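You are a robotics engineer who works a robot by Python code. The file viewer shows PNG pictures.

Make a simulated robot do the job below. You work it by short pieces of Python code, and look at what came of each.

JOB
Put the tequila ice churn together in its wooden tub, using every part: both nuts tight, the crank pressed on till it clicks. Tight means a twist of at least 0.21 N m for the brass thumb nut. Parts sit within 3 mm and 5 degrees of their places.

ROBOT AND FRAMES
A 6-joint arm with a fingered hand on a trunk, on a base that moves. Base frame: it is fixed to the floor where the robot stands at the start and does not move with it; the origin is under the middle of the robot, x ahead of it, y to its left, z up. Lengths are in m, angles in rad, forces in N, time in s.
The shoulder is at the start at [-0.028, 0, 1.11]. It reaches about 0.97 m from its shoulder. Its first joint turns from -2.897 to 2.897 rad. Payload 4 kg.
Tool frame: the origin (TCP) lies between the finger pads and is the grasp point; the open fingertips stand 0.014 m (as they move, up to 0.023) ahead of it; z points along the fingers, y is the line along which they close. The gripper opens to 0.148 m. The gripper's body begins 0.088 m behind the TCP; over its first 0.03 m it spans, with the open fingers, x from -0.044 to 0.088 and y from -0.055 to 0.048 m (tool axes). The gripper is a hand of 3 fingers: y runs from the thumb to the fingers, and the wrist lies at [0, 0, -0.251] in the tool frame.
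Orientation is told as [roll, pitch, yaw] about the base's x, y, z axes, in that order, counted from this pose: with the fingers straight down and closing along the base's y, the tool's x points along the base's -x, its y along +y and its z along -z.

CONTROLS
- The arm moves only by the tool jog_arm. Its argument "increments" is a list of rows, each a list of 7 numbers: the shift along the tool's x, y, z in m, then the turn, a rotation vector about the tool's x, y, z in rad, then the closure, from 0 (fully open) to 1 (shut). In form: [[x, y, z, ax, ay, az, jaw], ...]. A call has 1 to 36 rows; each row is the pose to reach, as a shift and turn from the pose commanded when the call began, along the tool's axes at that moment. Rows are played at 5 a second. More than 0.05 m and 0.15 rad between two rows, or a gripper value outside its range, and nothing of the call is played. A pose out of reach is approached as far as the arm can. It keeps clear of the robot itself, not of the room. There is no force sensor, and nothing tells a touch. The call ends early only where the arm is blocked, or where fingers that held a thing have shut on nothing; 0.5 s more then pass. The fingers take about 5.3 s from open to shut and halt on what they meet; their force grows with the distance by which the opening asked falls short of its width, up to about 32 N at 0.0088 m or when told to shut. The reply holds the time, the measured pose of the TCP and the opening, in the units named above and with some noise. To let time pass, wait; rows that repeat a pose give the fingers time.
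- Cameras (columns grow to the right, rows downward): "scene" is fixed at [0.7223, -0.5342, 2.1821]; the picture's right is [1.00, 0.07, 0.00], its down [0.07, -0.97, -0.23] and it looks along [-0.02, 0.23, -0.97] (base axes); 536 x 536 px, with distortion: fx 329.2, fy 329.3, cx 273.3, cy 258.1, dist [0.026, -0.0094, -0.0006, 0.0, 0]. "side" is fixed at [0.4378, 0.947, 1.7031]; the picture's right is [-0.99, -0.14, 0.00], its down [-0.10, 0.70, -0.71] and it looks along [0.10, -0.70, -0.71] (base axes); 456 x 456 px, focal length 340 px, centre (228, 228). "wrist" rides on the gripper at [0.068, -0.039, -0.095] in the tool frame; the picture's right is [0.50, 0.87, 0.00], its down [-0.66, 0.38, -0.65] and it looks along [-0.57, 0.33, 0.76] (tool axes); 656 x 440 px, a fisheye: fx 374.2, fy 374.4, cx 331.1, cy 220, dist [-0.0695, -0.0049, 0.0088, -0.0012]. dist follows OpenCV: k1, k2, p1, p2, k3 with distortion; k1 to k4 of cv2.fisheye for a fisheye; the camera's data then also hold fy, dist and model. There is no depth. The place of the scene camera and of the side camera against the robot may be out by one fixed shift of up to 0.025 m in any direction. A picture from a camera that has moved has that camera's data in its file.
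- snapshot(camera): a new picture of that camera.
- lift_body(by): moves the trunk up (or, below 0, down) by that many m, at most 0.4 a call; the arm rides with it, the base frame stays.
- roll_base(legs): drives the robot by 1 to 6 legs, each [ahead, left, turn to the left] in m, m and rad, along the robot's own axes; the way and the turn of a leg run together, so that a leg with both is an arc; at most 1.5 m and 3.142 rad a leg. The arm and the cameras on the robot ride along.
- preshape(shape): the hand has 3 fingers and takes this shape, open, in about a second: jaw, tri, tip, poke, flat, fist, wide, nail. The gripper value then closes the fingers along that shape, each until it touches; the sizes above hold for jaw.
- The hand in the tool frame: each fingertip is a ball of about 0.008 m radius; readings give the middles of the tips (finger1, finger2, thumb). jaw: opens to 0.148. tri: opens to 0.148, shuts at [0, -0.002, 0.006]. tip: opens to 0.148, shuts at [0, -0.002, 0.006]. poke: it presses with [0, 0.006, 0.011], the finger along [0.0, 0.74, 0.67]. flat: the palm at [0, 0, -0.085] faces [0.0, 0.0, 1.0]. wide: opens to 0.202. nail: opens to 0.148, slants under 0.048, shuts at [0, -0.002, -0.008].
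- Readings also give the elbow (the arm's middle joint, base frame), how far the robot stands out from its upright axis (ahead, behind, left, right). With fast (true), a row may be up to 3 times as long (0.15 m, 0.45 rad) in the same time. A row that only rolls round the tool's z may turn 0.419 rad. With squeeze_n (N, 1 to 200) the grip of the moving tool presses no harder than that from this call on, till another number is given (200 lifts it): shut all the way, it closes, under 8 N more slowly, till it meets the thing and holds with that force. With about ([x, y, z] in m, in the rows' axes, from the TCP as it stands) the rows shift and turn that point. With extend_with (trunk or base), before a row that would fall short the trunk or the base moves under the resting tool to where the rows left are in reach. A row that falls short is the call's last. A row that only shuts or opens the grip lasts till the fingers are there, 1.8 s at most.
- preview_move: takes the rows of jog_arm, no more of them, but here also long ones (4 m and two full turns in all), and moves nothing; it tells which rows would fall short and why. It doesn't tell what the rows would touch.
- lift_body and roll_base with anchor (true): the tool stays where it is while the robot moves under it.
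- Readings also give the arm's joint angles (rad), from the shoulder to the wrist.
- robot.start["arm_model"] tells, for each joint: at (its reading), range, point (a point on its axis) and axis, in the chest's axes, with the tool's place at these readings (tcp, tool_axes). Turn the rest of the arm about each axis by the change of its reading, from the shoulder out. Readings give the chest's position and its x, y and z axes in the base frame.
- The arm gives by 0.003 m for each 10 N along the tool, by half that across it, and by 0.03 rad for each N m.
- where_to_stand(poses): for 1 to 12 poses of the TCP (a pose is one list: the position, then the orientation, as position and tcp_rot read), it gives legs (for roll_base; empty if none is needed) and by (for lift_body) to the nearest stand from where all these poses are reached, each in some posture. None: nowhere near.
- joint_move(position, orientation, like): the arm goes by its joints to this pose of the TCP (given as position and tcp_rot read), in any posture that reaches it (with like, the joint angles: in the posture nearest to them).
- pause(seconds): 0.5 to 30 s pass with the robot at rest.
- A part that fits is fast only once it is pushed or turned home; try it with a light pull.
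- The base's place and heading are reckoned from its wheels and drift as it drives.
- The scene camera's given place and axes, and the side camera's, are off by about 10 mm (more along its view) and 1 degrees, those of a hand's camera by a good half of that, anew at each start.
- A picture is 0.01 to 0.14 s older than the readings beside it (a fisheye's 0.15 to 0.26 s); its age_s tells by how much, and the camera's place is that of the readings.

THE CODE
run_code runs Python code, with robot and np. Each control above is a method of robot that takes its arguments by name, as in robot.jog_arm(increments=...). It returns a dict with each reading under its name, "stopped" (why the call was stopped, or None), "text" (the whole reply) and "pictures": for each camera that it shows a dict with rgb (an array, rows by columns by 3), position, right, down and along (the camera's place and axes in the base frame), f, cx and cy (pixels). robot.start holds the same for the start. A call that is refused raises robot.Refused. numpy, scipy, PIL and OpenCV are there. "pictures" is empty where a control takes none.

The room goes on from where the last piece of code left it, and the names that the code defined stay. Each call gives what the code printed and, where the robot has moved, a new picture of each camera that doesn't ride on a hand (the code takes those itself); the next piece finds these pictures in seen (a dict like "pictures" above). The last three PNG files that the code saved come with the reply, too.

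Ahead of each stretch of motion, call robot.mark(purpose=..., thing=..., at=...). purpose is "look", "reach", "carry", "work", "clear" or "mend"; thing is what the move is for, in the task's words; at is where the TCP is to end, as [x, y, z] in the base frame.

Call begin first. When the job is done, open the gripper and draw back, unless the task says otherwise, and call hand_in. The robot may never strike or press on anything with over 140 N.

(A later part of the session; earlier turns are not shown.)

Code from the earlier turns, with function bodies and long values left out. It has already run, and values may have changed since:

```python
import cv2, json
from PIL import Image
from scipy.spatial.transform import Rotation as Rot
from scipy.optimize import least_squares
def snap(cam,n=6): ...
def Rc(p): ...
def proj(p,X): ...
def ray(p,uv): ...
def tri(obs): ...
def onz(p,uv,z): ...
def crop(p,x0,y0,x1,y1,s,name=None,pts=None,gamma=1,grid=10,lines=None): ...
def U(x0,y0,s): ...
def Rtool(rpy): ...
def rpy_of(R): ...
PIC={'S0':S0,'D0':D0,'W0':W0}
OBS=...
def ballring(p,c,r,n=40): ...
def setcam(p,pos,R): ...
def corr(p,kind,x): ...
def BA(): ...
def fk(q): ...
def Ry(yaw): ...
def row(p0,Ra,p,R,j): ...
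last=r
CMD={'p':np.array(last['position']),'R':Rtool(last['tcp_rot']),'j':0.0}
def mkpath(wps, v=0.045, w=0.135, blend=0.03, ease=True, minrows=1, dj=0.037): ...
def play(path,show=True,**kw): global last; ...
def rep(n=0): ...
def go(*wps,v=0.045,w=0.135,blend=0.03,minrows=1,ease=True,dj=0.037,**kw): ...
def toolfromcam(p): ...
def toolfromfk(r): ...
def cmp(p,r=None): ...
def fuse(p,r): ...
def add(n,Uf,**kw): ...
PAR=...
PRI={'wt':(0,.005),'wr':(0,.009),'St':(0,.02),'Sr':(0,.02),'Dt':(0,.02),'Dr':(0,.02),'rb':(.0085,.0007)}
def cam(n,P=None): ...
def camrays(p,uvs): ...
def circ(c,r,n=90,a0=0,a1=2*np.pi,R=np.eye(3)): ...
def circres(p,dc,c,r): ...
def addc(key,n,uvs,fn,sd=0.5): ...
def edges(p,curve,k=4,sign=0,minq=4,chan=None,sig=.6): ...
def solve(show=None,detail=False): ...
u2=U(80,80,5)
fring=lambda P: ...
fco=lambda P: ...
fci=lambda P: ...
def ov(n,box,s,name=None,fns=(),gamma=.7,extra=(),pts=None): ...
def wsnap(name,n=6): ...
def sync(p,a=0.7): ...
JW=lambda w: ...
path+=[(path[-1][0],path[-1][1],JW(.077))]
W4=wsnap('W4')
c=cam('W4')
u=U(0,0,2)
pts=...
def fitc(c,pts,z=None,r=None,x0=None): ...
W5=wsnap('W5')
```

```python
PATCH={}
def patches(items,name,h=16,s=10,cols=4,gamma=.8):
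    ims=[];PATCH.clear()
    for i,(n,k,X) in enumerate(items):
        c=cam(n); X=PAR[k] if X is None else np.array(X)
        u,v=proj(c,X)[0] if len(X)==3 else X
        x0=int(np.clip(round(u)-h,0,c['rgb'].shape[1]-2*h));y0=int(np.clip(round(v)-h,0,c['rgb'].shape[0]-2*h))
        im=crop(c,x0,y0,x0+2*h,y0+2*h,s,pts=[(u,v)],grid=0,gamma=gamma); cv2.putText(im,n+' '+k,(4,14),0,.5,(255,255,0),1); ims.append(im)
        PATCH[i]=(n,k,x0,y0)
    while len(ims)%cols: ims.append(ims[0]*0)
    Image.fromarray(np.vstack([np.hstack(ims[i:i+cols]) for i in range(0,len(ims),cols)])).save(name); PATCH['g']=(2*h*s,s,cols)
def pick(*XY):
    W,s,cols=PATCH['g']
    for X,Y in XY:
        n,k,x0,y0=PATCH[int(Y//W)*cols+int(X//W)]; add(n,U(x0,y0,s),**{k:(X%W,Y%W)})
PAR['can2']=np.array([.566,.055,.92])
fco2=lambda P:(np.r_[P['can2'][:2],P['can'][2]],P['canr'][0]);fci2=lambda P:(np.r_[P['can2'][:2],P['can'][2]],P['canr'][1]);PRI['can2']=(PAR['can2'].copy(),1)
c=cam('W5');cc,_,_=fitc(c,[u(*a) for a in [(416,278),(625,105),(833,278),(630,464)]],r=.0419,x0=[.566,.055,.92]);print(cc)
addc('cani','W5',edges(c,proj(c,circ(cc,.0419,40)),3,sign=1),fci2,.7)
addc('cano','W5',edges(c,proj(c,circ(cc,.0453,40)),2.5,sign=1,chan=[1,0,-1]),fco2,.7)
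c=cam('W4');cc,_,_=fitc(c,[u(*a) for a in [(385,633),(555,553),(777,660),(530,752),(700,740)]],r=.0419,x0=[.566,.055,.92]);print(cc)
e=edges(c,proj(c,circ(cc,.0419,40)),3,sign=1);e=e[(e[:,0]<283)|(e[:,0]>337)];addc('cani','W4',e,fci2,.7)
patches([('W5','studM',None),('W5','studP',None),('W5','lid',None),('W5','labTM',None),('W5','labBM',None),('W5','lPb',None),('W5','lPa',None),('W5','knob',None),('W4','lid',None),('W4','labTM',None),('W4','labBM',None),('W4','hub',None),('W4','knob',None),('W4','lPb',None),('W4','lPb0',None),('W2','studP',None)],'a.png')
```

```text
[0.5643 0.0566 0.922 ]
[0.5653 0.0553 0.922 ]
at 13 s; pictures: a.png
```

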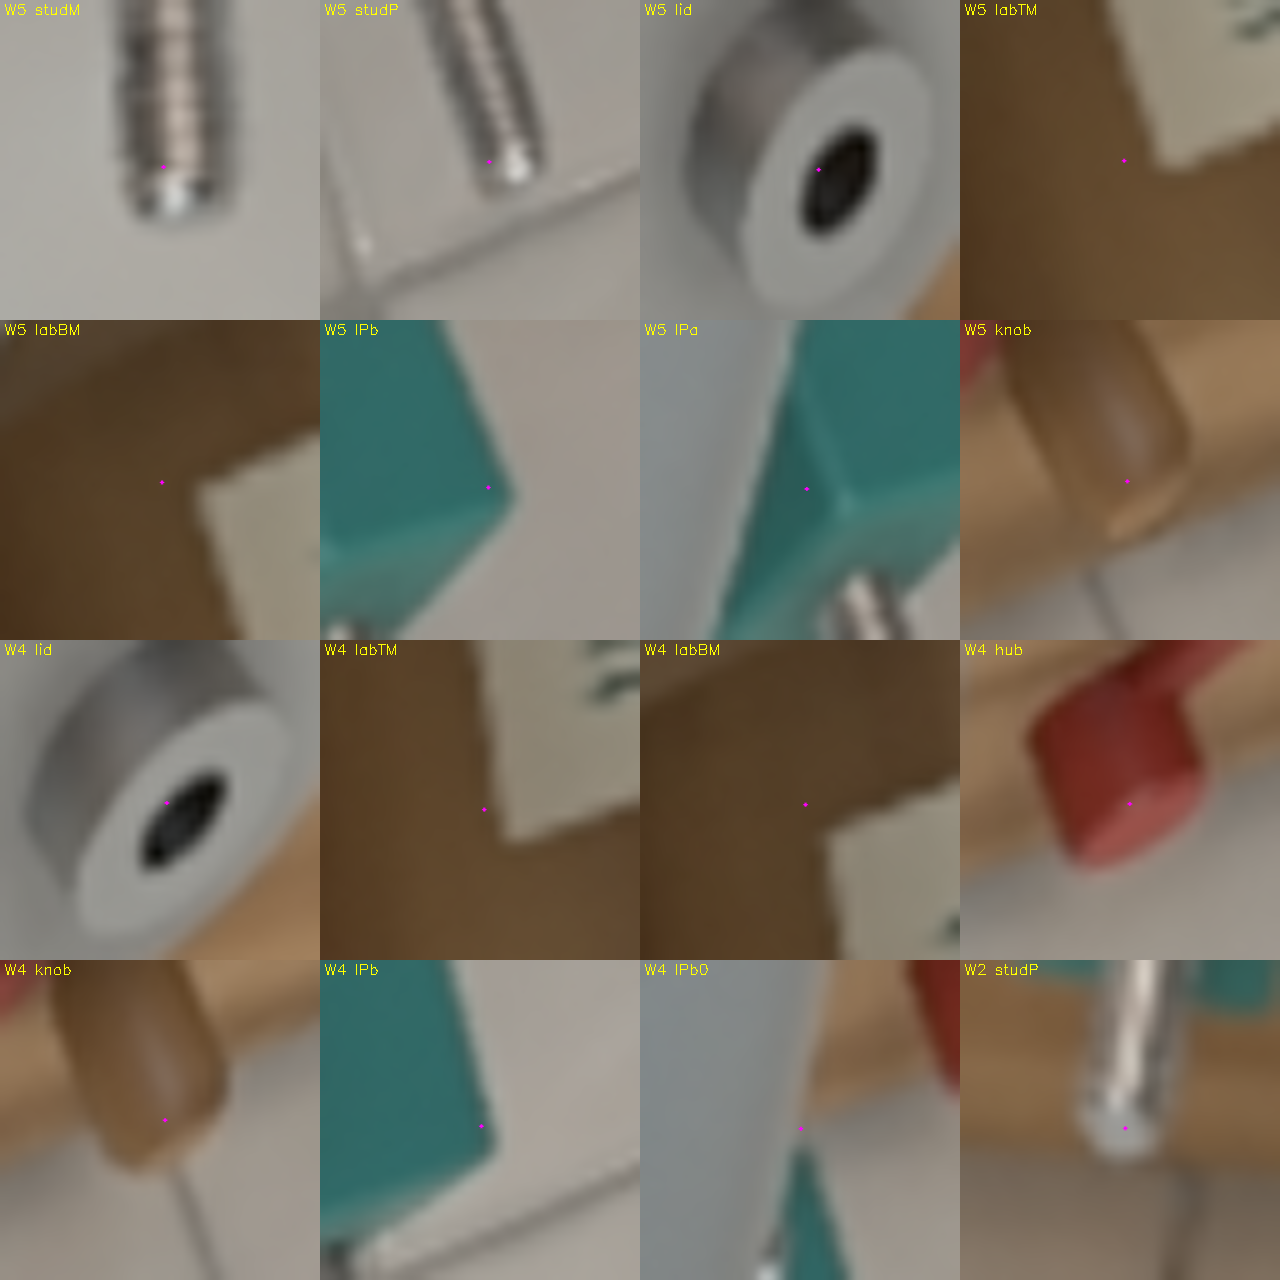

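```python
pick((180,217),(516,188),(840,181),(1163,175),(192,489),(515,498),(847,510),(1147,510),(183,821),(505,846),(824,835),(1142,818),(180,1146),(498,1154),(1121,1135))
solve(['wt','wr','rb','tub','ring','can','can2','canr','studP','studM','lid','dash','brC','brP','lPa','eW2','eW3','eW4','eW5'])
print(np.linalg.norm(PAR['brP']-PAR['brM']))
sync(cam('W5'),0.8)
cx,cy=PAR['can2'][:2]
assert abs(cx-.566)<.004 and abs(cy-.056)<.004
robot.mark(purpose='reach',thing='can',at=[float(cx),float(cy),0.91])
go(([cx,cy,0.91],-0.59,JW(.106)),v=0.02)
W6=wsnap('W6');crop(W6,0,0,656,440,2,'a.png',grid=50);cmp(W6)
```

```text
cost 65.18058259967323 496
wt [0.0028 0.0077 0.0008] +- [0.5 0.4 0.8]
wr [ 0.0029 -0.0029  0.0018] +- [1.4 1.6 2.3]
rb [0.0087] +- [0.4]
tub [0.7192 0.1722 0.9232 0.0753] +- [1.2 0.7 1.1 0.5]
ring [0.8299 0.0557] +- [2.6 1.4]
can [0.5034 0.0703 0.9223] +- [0.6 0.6 1.1]
can2 [0.5636 0.056  0.92  ] +- [   0.8    0.6 1000. ]
canr [0.045  0.0415] +- [0.2 0.2]
studP [0.726  0.2669 0.9835] +- [1.1 0.8 1. ]
studM [0.7124 0.0773 0.9836] +- [1.4 0.7 1. ]
lid [0.6385 0.377  0.8199] +- [1.1 1.  1.3]
dash [0.4796 0.3682 0.9832] +- [0.8 0.9 1.2]
brC [0.5433 0.5851 0.8252] +- [1.3 1.5 1.7]
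brP [0.5133 0.6753 0.8088] +- [1.5 1.7 1.6]
lPa [0.71   0.2559 0.9546] +- [1.1 0.8 1. ]
eW2 [-0.0002 -0.0003  0.0007 -0.0001 -0.0001 -0.0003] +- [0.5 0.6 0.5 0.9 1.  0.9]
eW3 [ 0.0003  0.0009  0.0001  0.0024 -0.0005 -0.0005] +- [0.4 0.5 0.4 2.  1.1 1.1]
eW4 [ 0.0001  0.0004 -0.0006 -0.0004  0.0007 -0.0003] +- [0.4 0.5 0.5 1.  1.1 0.9]
eW5 [-0.0001 -0.0005 -0.0004 -0.0005  0.0007  0.0006] +- [0.4 0.5 0.4 1.  1.2 1. ]
  big ('knob', 'W2') [0.4 2.5]
  big ('labTM', 'W2') [-3.4  1.4]
  big ('knob', 'W5') [-0.3 -2.5]
0.19014643566646847
rows 5 t 14.1 stopped None | cmd [0.5636 0.056  0.91  ] [ 0.    0.   -0.59] 0.284
  read [0.5626, 0.0555, 0.9111] [-0.002, -0.001, -0.593] w 0.1026 d mm [-1.  -0.5  1.1] drot [-0.0022  0.0003 -0.003 ]
  tips [[0.0528, 0.0311, 0.0061], [-0.0521, 0.0305, 0.0057], [0.0004, -0.0616, 0.0062]] q [0.478, 0.239, 0.0, 2.271, 0.134, 0.506, -1.564] trunk [-0.261, 0.056]
W6 fused [0.5629 0.0554 0.9103] [-0.0022 -0.0004 -0.5924] minus cmd mm [-0.8 -0.6  0.3] [-0.002   0.0009 -0.0024]
 cam  [0.5636 0.0547 0.9098] [-0.0025 -0.0003 -0.5913]
 fk   [0.5625 0.056  0.9101] [-0.0022  0.0001 -0.5926]
 read [0.5626, 0.0555, 0.9111] [-0.002, -0.001, -0.593] chest [0.2014, 0.2202, 1.1144] [0.1454, 0.0008, 0.9894]
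at 14 s; pictures: scene, side, a.png
```

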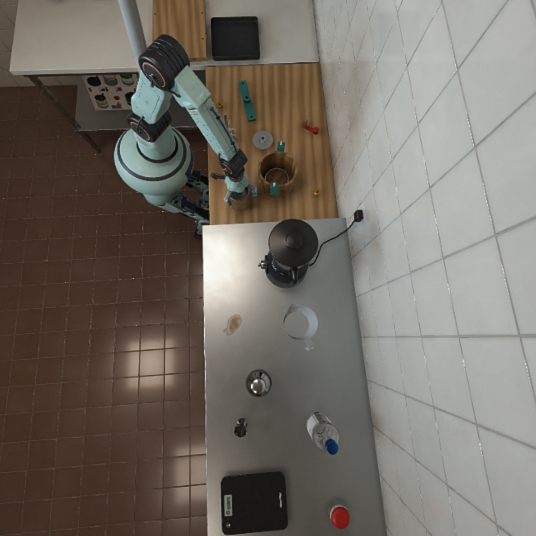

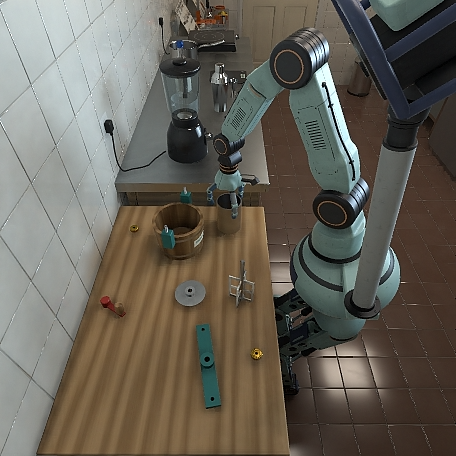

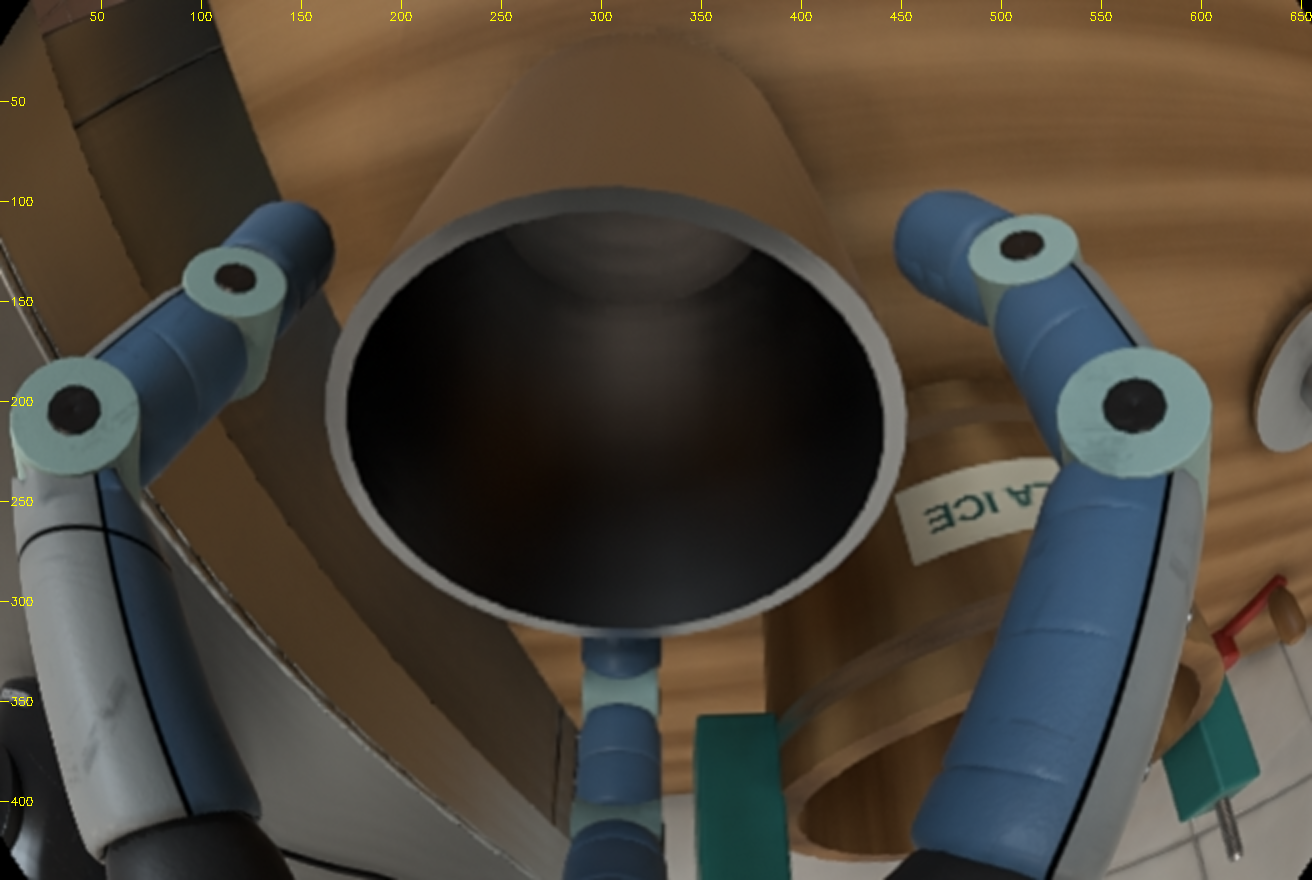

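```python
def grip(j,n=1,**kw): return play([(CMD['p'],CMD['R'],j)]*n,**kw)
grip(JW(.078),squeeze_n=16)
W7=wsnap('W7');crop(W7,0,0,656,440,2,'a.png',grid=50);cmp(W7)
def canfit(n,c0):
    c=cam(n);cc=np.array(c0)
    for k in (8,3):
        e=edges(c,proj(c,circ(cc,.0415,60)),k,sign=1);cc,_,rm=fitc(c,e,r=.0415,x0=cc)
    print(n,'can rim',cc,'tool',c['tR'].T@(cc-c['tp']),rm); return cc,e
cc,e6=canfit('W6',[cx,cy,.9223]);canfit('W7',cc);
```

```text
rows 1 t 15.0 stopped None | cmd [0.5636 0.056  0.91  ] [ 0.    0.   -0.59] 0.473
  read [0.5626, 0.0558, 0.9108] [-0.001, -0.002, -0.59] w 0.0838 d mm [-1.  -0.2  0.8] drot [-0.0019 -0.0011 -0.    ]
  tips [[0.0444, 0.0251, 0.0056], [-0.0421, 0.024, 0.0067], [0.0005, -0.0499, 0.0063]] q [0.476, 0.239, 0.0, 2.271, 0.134, 0.504, -1.564] trunk [-0.261, 0.056]
W7 fused [0.5631 0.0558 0.9101] [-0.0018 -0.0014 -0.5905] minus cmd mm [-0.5 -0.2  0.1] [-0.0023 -0.0002 -0.0005]
 cam  [0.5635 0.055  0.9095] [-0.0027 -0.0002 -0.591 ]
 fk   [0.5632 0.0565 0.91  ] [-0.002  -0.0017 -0.5906]
 read [0.5626, 0.0558, 0.9108] [-0.001, -0.002, -0.59] chest [0.2014, 0.2203, 1.1144] [0.1455, 0.0008, 0.9894]
W6 can rim [0.5626 0.0563 0.9226] tool [ 0.0007  0.0006 -0.0123] 0.22606311528036863
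W7 can rim [0.5632 0.0565 0.9225] tool [ 0.0003  0.0005 -0.0124] 0.21857146207326048
at 15 s; pictures: scene, side, a.png
```

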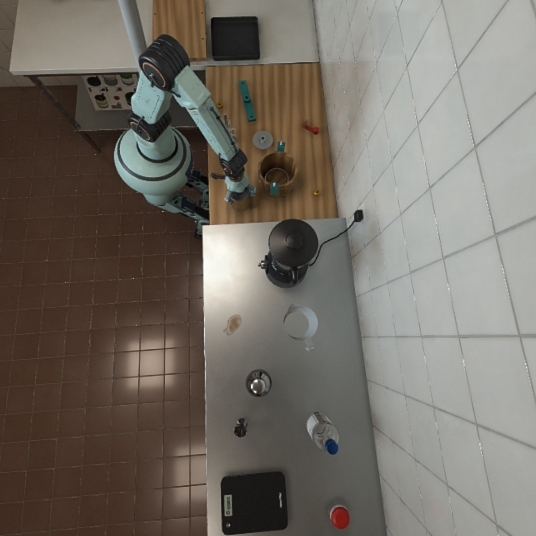

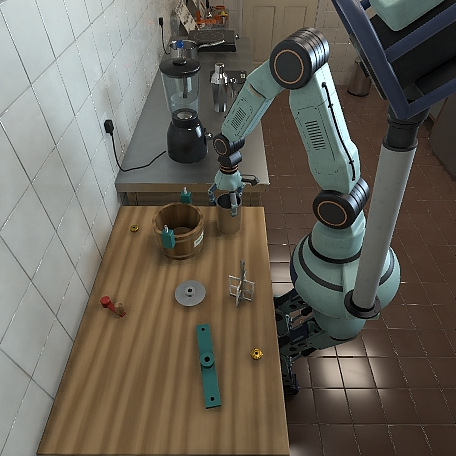

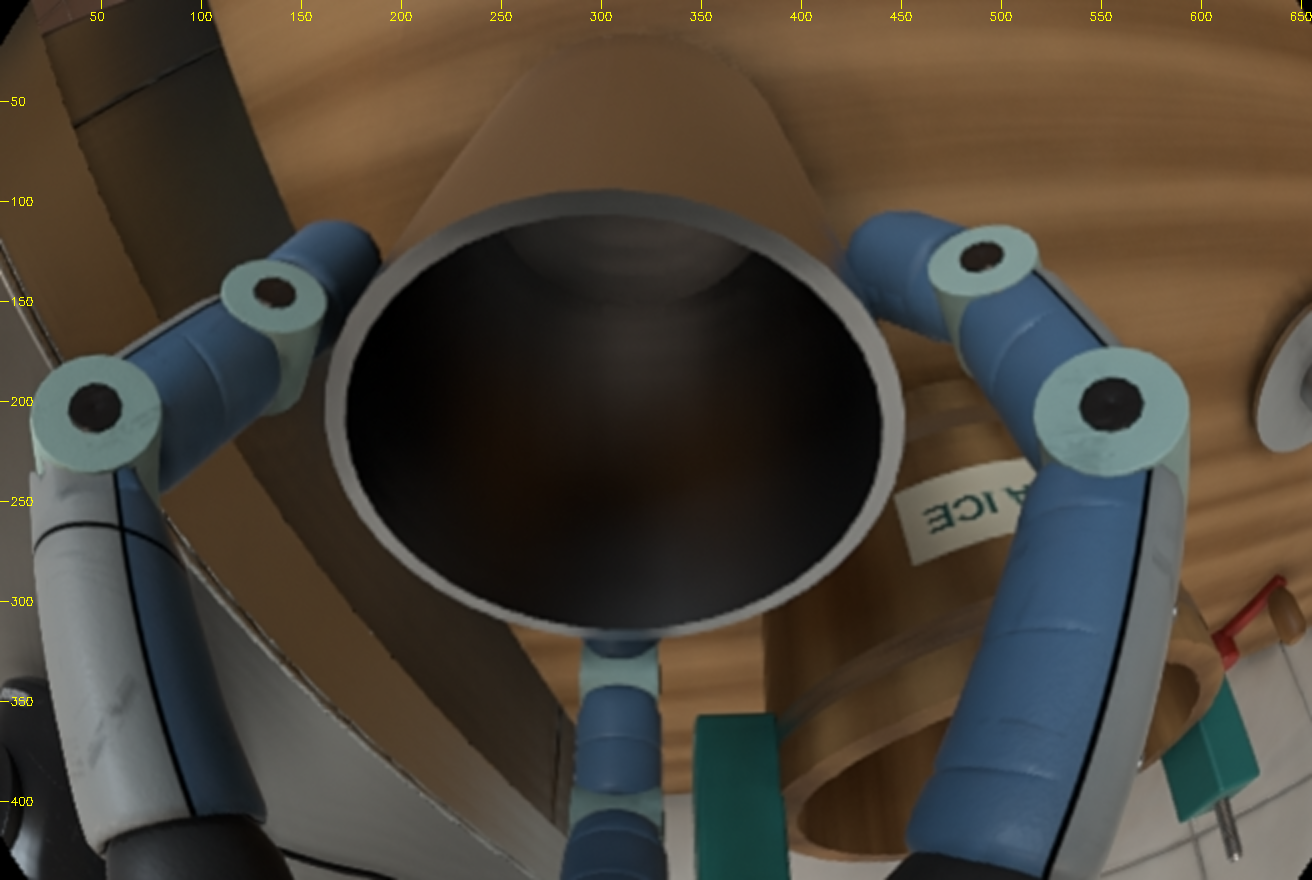

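```python
sync(W7,0.7)
tx,ty=PAR['tub'][:2]
robot.mark(purpose='carry',thing='can',at=[float(tx),float(ty),0.92])
go(([cx,cy,1.07],-0.59,None),([0.64,0.135,1.075],None,None),([tx,ty,1.07],None,None),([tx,ty,1.0],None,None),v=0.03,blend=0.04)
W8=wsnap('W8');crop(W8,0,0,656,440,2,'a.png',grid=50,gamma=.8);cmp(W8)
canfit('W8',W8['tp']+[0,0,.0124]);
```

```text
rows 16 t 18.6 stopped None | cmd [0.7192 0.1722 1.    ] [ 0.    0.   -0.59] 0.473
  read [0.7199, 0.1726, 1.0001] [0.005, -0.002, -0.584] w 0.0832 d mm [0.7 0.4 0.1] drot [ 0.0031 -0.0044  0.006 ]
  tips [[0.0444, 0.0251, 0.0056], [-0.0421, 0.024, 0.0067], [0.0005, -0.0499, 0.0063]] q [0.112, 0.293, 0.0, 1.791, 0.026, 0.909, -1.108] trunk [-0.261, 0.056]
W8 fused [0.7202 0.1715 1.    ] [ 0.0046 -0.0015 -0.5838] minus cmd mm [ 1.  -0.7 -0. ] [ 0.003  -0.0038  0.0062]
 cam  [0.7211 0.1697 0.9987] [ 0.0027 -0.0015 -0.5828]
 fk   [0.7197 0.172  1.0008] [ 0.0054 -0.0012 -0.5843]
 read [0.7199, 0.1726, 1.0001] [0.005, -0.002, -0.584] chest [0.2015, 0.2202, 1.1144] [0.1456, 0.0007, 0.9893]
W8 can rim [0.72   0.1718 1.0124] tool [ 0.0003  0.0002 -0.0125] 0.36993242649126584
at 19 s; pictures: scene, side, a.png
```

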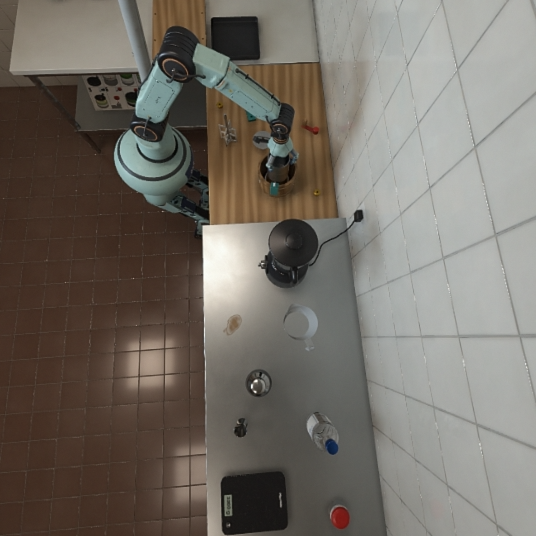

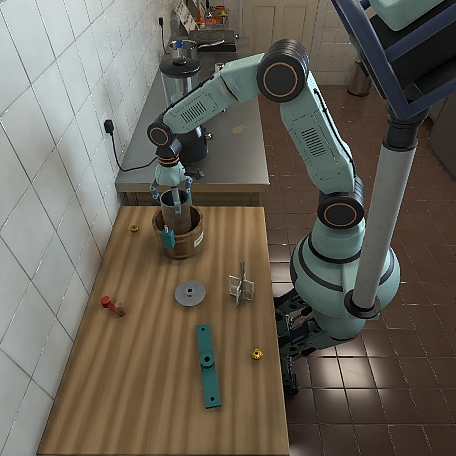

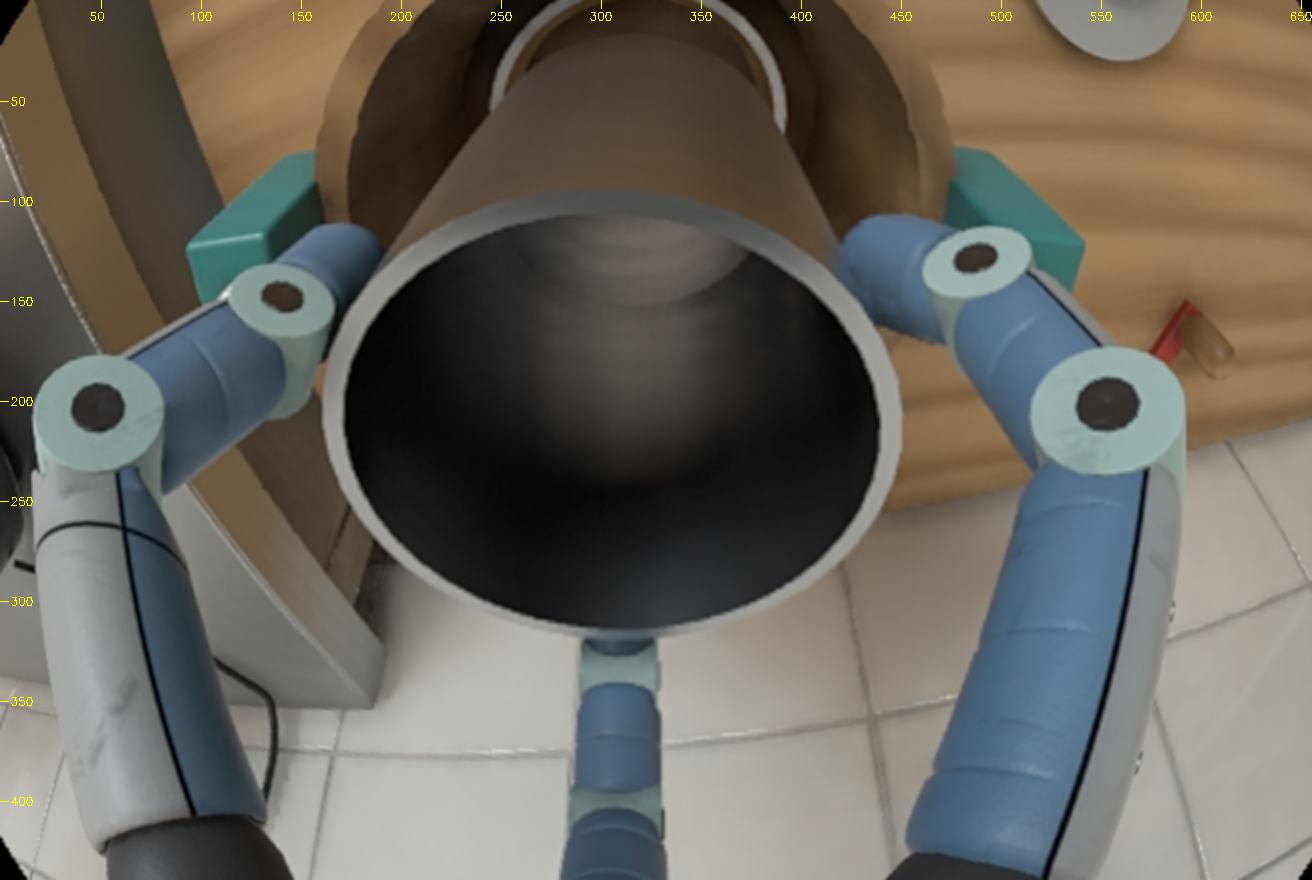

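```python
c=cam('W8')
ftub=lambda P:(P['tub'][:3],P['tub'][3]);ftubo=lambda P:(P['tub'][:3],P['tubo'][0])
e=edges(c,proj(c,circ(*fring(PAR),80)),3,sign=-1);e=e[e[:,1]<52];addc('ring','W8',e,fring,.7)
e=edges(c,proj(c,circ(*ftub(PAR),80)),4,sign=1,minq=2);e=e[e[:,1]<np.where(e[:,0]<300,105,70)];addc('tubi','W8',e,ftub,1.)
PAR['ringi']=np.array([.051]);fringi=lambda P:(np.r_[P['tub'][:2],P['ring'][0]],P['ringi'][0])
e=edges(c,proj(c,circ(*fringi(PAR),80)),3,sign=1);e=e[e[:,1]<42];addc('ringi','W8',e,fringi,.7)
addc('cani','W6',e6[::2],fci2,.8)
OBS['knob']=[o for o in OBS['knob'] if o[0] in('D0','W0','W1','W2')];OBS['labTM']=[o for o in OBS['labTM'] if o[0]!='W2']
SH=['wt','wr','tub','ring','ringi','can','canr','studP','studM','lid','dash','brC','brP','lPa']
solve(SH+['eW8'])
c=cam('W8');c7=cam('W7')
ov('W8',(80,0,560,170),2.7,'a.png',extra=[circ(c['tp']+c['tR']@[0.0003,0.0003,0.1076],.045,R=c['tR'])]);
ov('W7',(200,0,440,120),5,'b.png',extra=[circ(np.r_[PAR['can2'][:2],.8025],.045)]);
```

```text
cost 63.7932088721065 585
wt [0.0026 0.0076 0.0006] +- [0.5 0.4 0.8]
wr [ 0.0033 -0.0048  0.0029] +- [1.2 1.5 2.1]
tub [0.7185 0.1725 0.9227 0.0747] +- [0.9 0.5 0.9 0.3]
ring [0.8313 0.0542] +- [1.6 0.4]
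ringi [0.0498] +- [0.4]
can [0.5032 0.0707 0.9226] +- [0.6 0.6 0.9]
canr [0.0449 0.0414] +- [0.2 0.2]
studP [0.7253 0.2672 0.9835] +- [0.9 0.6 0.9]
studM [0.7118 0.0775 0.9836] +- [1.1 0.6 0.9]
lid [0.6375 0.3771 0.8205] +- [1.  0.8 1.2]
dash [0.4793 0.3681 0.9835] +- [0.8 0.8 1.2]
brC [0.5422 0.585  0.8255] +- [1.2 1.2 1.5]
brP [0.5122 0.6751 0.8092] +- [1.4 1.4 1.4]
lPa [0.7093 0.2561 0.9547] +- [0.9 0.6 1. ]
eW8 [-0.     -0.0003  0.0007  0.0003 -0.0001  0.    ] +- [0.5 0.5 0.7 1.1 1.2 1.2]
  big ('tubi', 'W3') [ 0.6  0.1 -1.1 -0.7  0.6  2.2  4.5]
at 19 s; pictures: a.png, b.png
```

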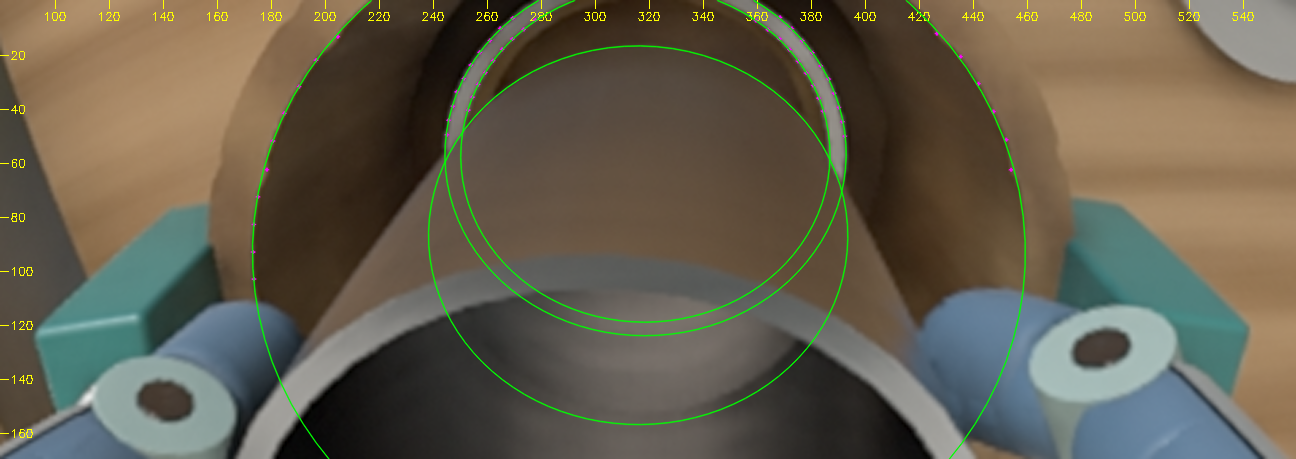

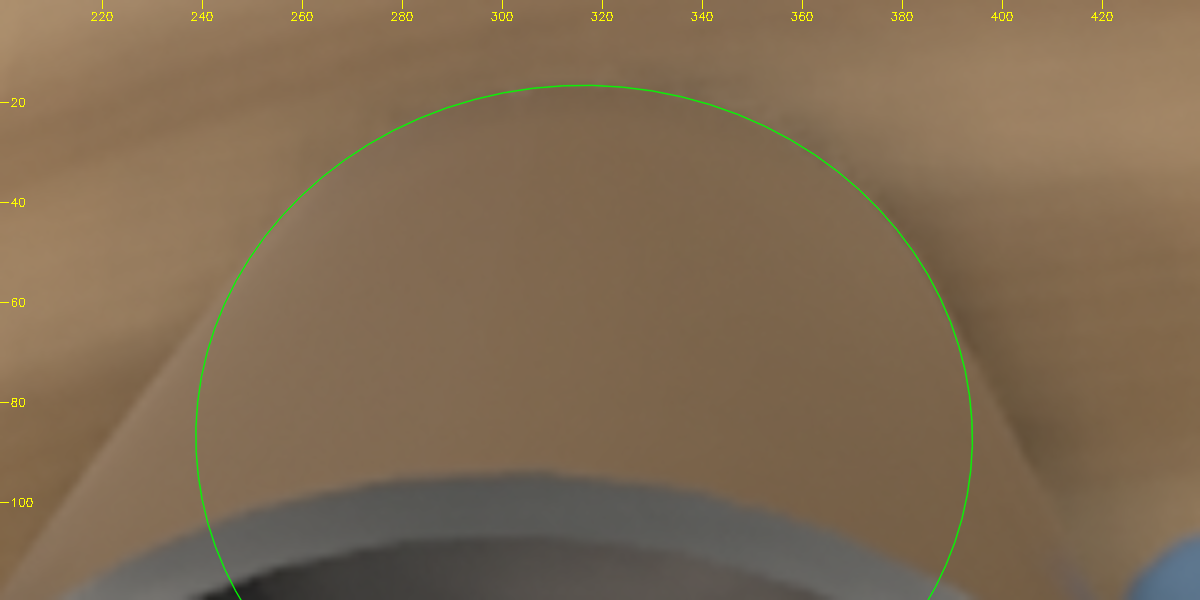

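```python
c2=cam('W2');dc=camrays(c2,[u2(*a) for a in [(412,400),(470,497),(620,556),(700,542)]])
for rr in (.0455,.046,.047): print(rr,least_squares(lambda v:circres(c2,dc,np.r_[PAR['tub'][:2],v[0]],rr),[.813]).x)
tx,ty=PAR['tub'][:2]
sync(cam('W8'),0.8)
go(([tx,ty,0.955],-0.59,None),([tx,ty,0.9205],None,None),v=0.014)
W9=wsnap('W9');cmp(W9)
canfit('W9',W9['tp']+[0,0,.0124]);c=cam('W9')
ov('W9',(0,0,656,440),2,'a.png',[fring,ftub],extra=[circ(c['tp']+c['tR']@[0.0003,0.0003,0.1076],.045,R=c['tR'])]);
```

```text
0.0455 [0.8161]
0.046 [0.8153]
0.047 [0.8138]
rows 7 t 20.3 stopped None | cmd [0.7185 0.1725 0.9205] [ 0.    0.   -0.59] 0.473
  read [0.7181, 0.174, 0.9247] [0.006, -0.004, -0.594] w 0.0836 d mm [-0.4  1.5  4.2] drot [ 0.0027 -0.0067 -0.004 ]
  tips [[0.0444, 0.0251, 0.0056], [-0.0421, 0.024, 0.0067], [0.0005, -0.0499, 0.0063]] q [0.105, 0.412, 0.0, 1.857, 0.026, 0.723, -1.096] trunk [-0.261, 0.056]
W9 fused [0.7184 0.1733 0.9245] [ 0.0045 -0.0034 -0.5932] minus cmd mm [-0.1  0.9  4. ] [ 0.0018 -0.0054 -0.0032]
 cam  [0.7189 0.172  0.9242] [ 0.0031 -0.0025 -0.5925]
 fk   [0.7183 0.1739 0.9245] [ 0.004  -0.0036 -0.5928]
 read [0.7181, 0.174, 0.9247] [0.006, -0.004, -0.594] chest [0.2011, 0.2204, 1.1145] [0.145, 0.0009, 0.9894]
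W9 can rim [0.7184 0.1737 0.9374] tool [ 0.0002  0.0004 -0.0129] 0.25709904924512855
at 20 s; pictures: scene, side, a.png
```

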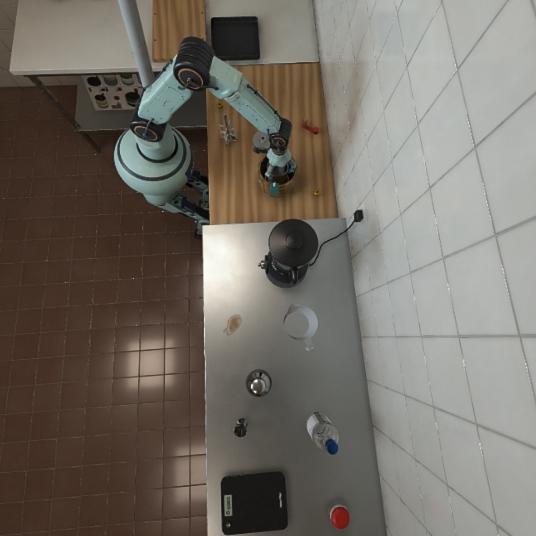

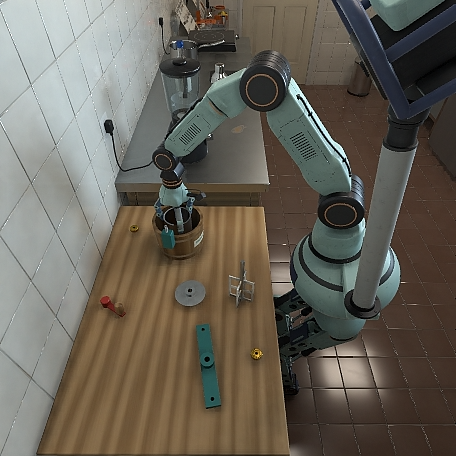

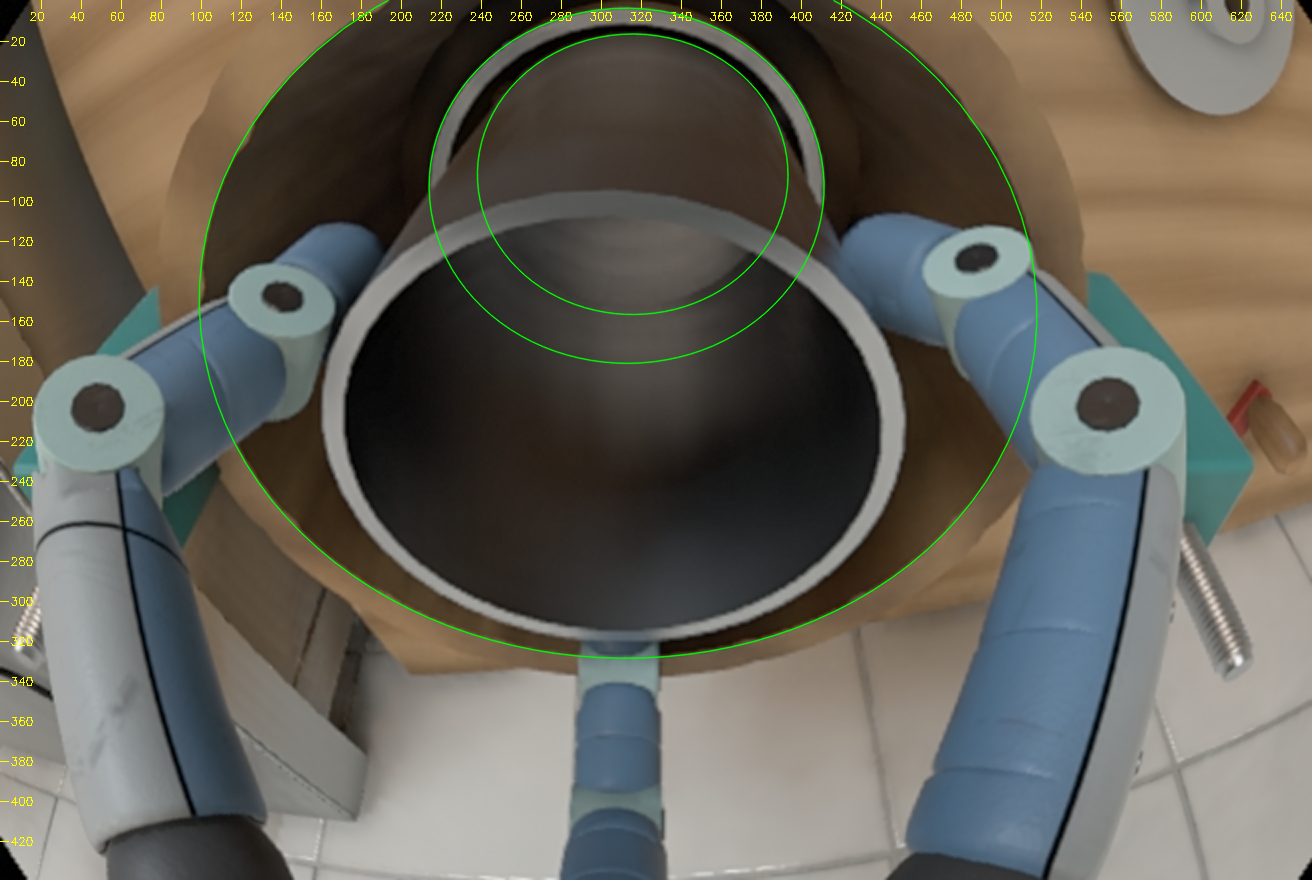

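```python
robot.mark(purpose='clear',thing='can',at=[float(tx),float(ty),1.02])
grip(JW(.099))
dx,dy,dz=PAR['dash']
robot.mark(purpose='reach',thing='dasher',at=[float(dx),float(dy),0.97])
go(([tx,ty,1.035],-0.59,None),([0.56,0.30,1.04],-0.3,JW(.062)),([dx,dy,1.02],-0.15,JW(.045)),v=0.04,blend=0.035)
W10=wsnap('W10');cmp(W10);crop(W10,0,0,656,440,2,'a.png',grid=50,gamma=.8)
patches([('W10','dash',None),('W10','lid',None),('W10','brM',None),('W10','brC',None),('W10','brP',None),('W10','hub',None),('W10','studP',None),('W10','lPb',None),('W9','studP',None),('W9','studM',None),('W9','lPb',None),('W8','lPb',None),('W6','studP',None),('W6','lPb',None),('W6','labTM',None),('W6','labBM',None)],'b.png')
```

```text
rows 1 t 21.3 stopped None | cmd [0.7185 0.1725 0.9205] [ 0.    0.   -0.59] 0.331
  read [0.7182, 0.174, 0.922] [0.007, -0.002, -0.591] w 0.0978 d mm [-0.3  1.5  1.5] drot [ 0.0047 -0.0056 -0.001 ]
  tips [[0.0493, 0.0295, 0.0063], [-0.0497, 0.029, 0.0061], [0.0004, -0.058, 0.0058]] q [0.106, 0.415, 0.0, 1.861, 0.03, 0.716, -1.1] trunk [-0.261, 0.056]
rows 14 t 24.6 stopped None | cmd [0.4793 0.3681 1.02  ] [ 0.    0.   -0.15] 0.696
  read [0.4775, 0.3688, 1.0199] [-0.002, 0.0, -0.153] w 0.0416 d mm [-1.8  0.7 -0.1] drot [-0.002   0.0003 -0.003 ]
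  tips [[0.0218, 0.0124, 0.0049], [-0.0216, 0.0125, 0.0053], [-0.0003, -0.0278, 0.006]] q [-0.59, -0.183, 0.0, 2.41, -0.117, 0.799, -0.744] trunk [-0.261, 0.056]
W10 fused [0.4777 0.3685 1.0193] [-0.0036  0.0003 -0.1537] minus cmd mm [-1.6  0.4 -0.7] [-0.0035  0.0008 -0.0037]
 cam  [0.4783 0.3676 1.0186] [-0.0055  0.001  -0.1534]
 fk   [0.4773 0.3689 1.0194] [-0.0038  0.0001 -0.1545]
 read [0.4775, 0.3688, 1.0199] [-0.002, 0.0, -0.153] chest [0.2014, 0.2202, 1.1144] [0.1455, 0.0008, 0.9894]
at 25 s; pictures: scene, side, a.png, b.png
```

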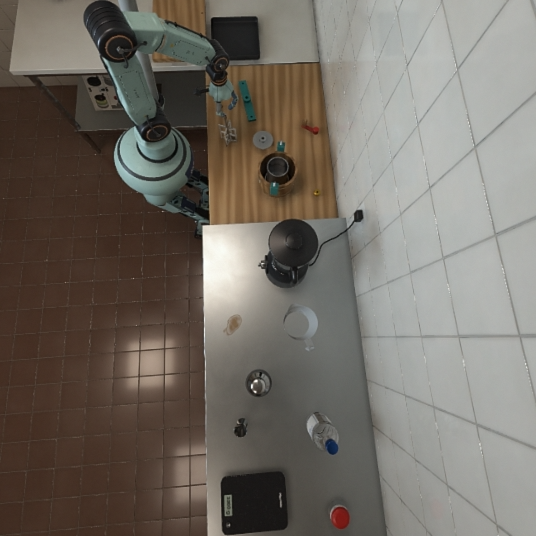

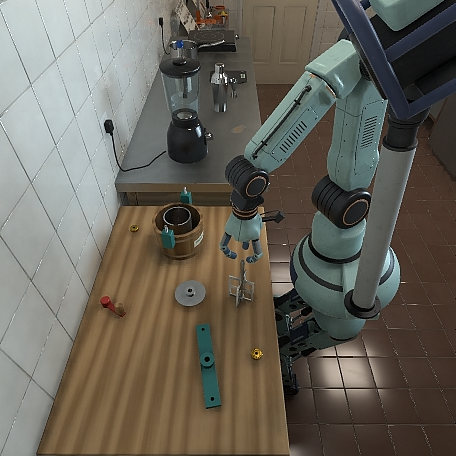

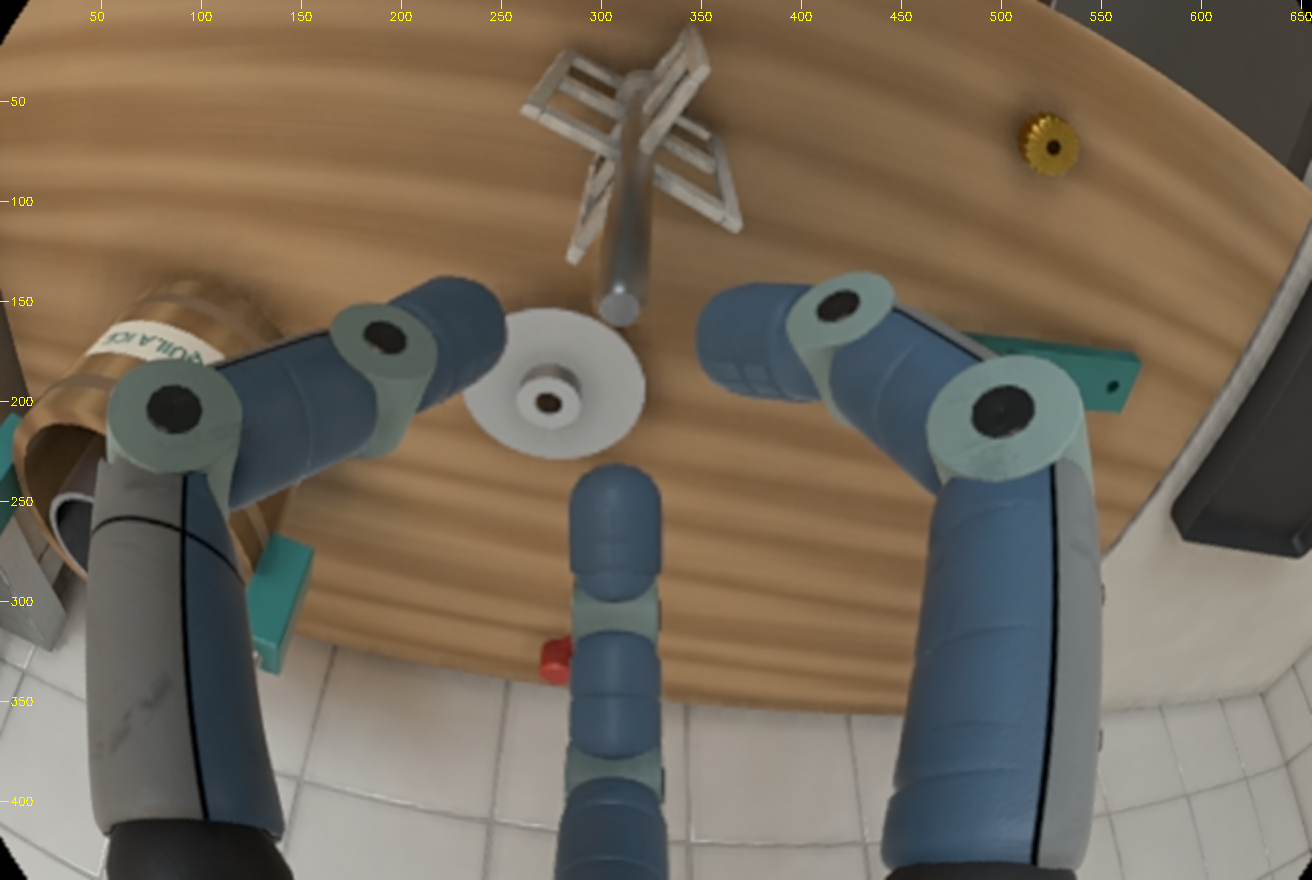

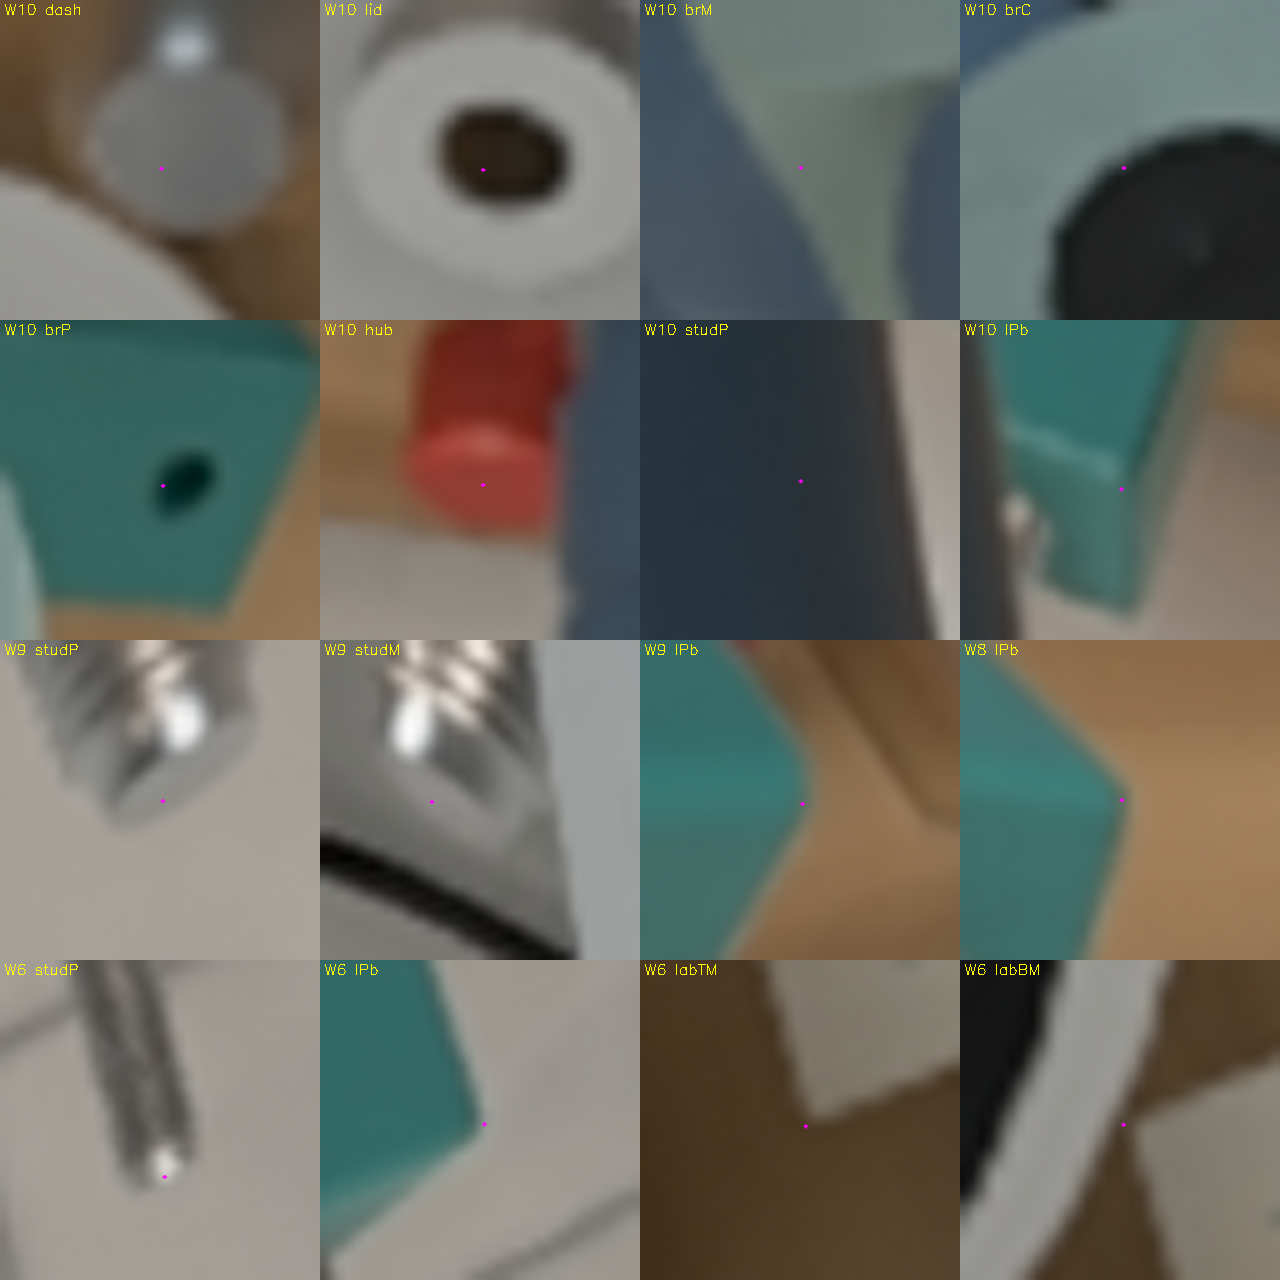

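```python
pick((187,146),(504,157),(184,485),(488,480),(1120,476),(182,778),(450,800),(812,785),(1134,792),(167,1185),(484,1126),(811,1123),(1130,1122))
def darkc(n,uv,h=8):
    im=PIC[n]['rgb'].mean(2);x0=int(round(uv[0]))-h;y0=int(round(uv[1]))-h
    a=cv2.resize(im[y0:y0+2*h+1,x0:x0+2*h+1],None,fx=8,fy=8,interpolation=cv2.INTER_CUBIC);th=(a.min()+np.median(a))/2
    nl,lab,_,ce=cv2.connectedComponentsWithStats((a<th).astype(np.uint8));i=lab.ravel()[a.argmin()]
    return U(x0,y0,8)(*ce[i])
I=lambda a,b:np.array([a,b])
add('W10',I,nutA=darkc('W10',(526.5,73.5),6))
c=cam('W9');e=edges(c,proj(c,circ(*fring(PAR),80)),3,sign=-1);e=e[e[:,1]<80];addc('ring','W9',e[::2],fring,.7)
solve(SH+['nutA','eW10'])
dx,dy,dz=PAR['dash'];sync(cam('W10'),0.8)
path=mkpath([([dx,dy,0.970],-0.15,JW(.028))],v=0.02);path+=[(path[-1][0],path[-1][1],1.0)]
play(path,squeeze_n=12)
W11=wsnap('W11');cmp(W11);crop(W11,0,0,656,440,2,'a.png',grid=50,gamma=.8);crop(W11,220,0,400,260,4,'b.png',grid=20,gamma=.8);
```

```text
cost 76.0654630585001 641
wt [0.0026 0.0074 0.0006] +- [0.4 0.4 0.8]
wr [ 0.003  -0.005   0.0047] +- [1.1 1.3 1.8]
tub [0.7184 0.1727 0.9222 0.0747] +- [0.7 0.5 0.9 0.2]
ring [0.8309 0.0541] +- [1.3 0.3]
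ringi [0.0497] +- [0.3]
can [0.503  0.0707 0.9225] +- [0.6 0.5 0.9]
canr [0.0449 0.0414] +- [0.2 0.2]
studP [0.7246 0.2676 0.9836] +- [0.7 0.5 0.8]
studM [0.7124 0.0778 0.9834] +- [0.7 0.5 0.8]
lid [0.6367 0.3777 0.8202] +- [0.8 0.7 1. ]
dash [0.4786 0.3682 0.9835] +- [0.7 0.6 1.1]
brC [0.5409 0.5853 0.8257] +- [1.  1.  1.4]
brP [0.5108 0.6755 0.8095] +- [1.1 1.2 1.2]
lPa [0.7088 0.2566 0.9546] +- [0.8 0.6 0.9]
nutA [0.4133 0.544  0.814 ] +- [1.  1.1 1.4]
eW10 [ 0.0008 -0.0003 -0.0001 -0.0022 -0.001   0.0006] +- [0.6 0.5 0.4 1.4 1.1 1. ]
  big ('tubi', 'W3') [ 0.3 -0.2 -1.3 -0.9  0.6  2.5  5. ]
rows 6 t 27.6 stopped None | cmd [0.4786 0.3682 0.97  ] [ 0.    0.   -0.15] 1.0
  read [0.4789, 0.3688, 0.9721] [0.002, 0.001, -0.153] w 0.0072 d mm [0.3 0.6 2.1] drot [ 0.0021  0.0007 -0.003 ]
  tips [[0.0097, 0.0057, 0.0059], [-0.0103, 0.0055, 0.0054], [-0.0002, -0.0111, 0.0065]] q [-0.572, -0.073, 0.0, 2.471, -0.133, 0.623, -0.737] trunk [-0.261, 0.056]
W11 fused [0.4788 0.3691 0.9717] [ 0.0015  0.0003 -0.1532] minus cmd mm [0.2 0.9 1.7] [ 0.0015  0.     -0.0032]
 cam  [0.4788 0.3686 0.9711] [-0.0002  0.0003 -0.1532]
 fk   [0.4787 0.3698 0.972 ] [ 0.0022 -0.0004 -0.1534]
 read [0.4789, 0.3688, 0.9721] [0.002, 0.001, -0.153] chest [0.2014, 0.2202, 1.1144] [0.1455, 0.0008, 0.9894]
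at 28 s; pictures: scene, side, a.png, b.png
```

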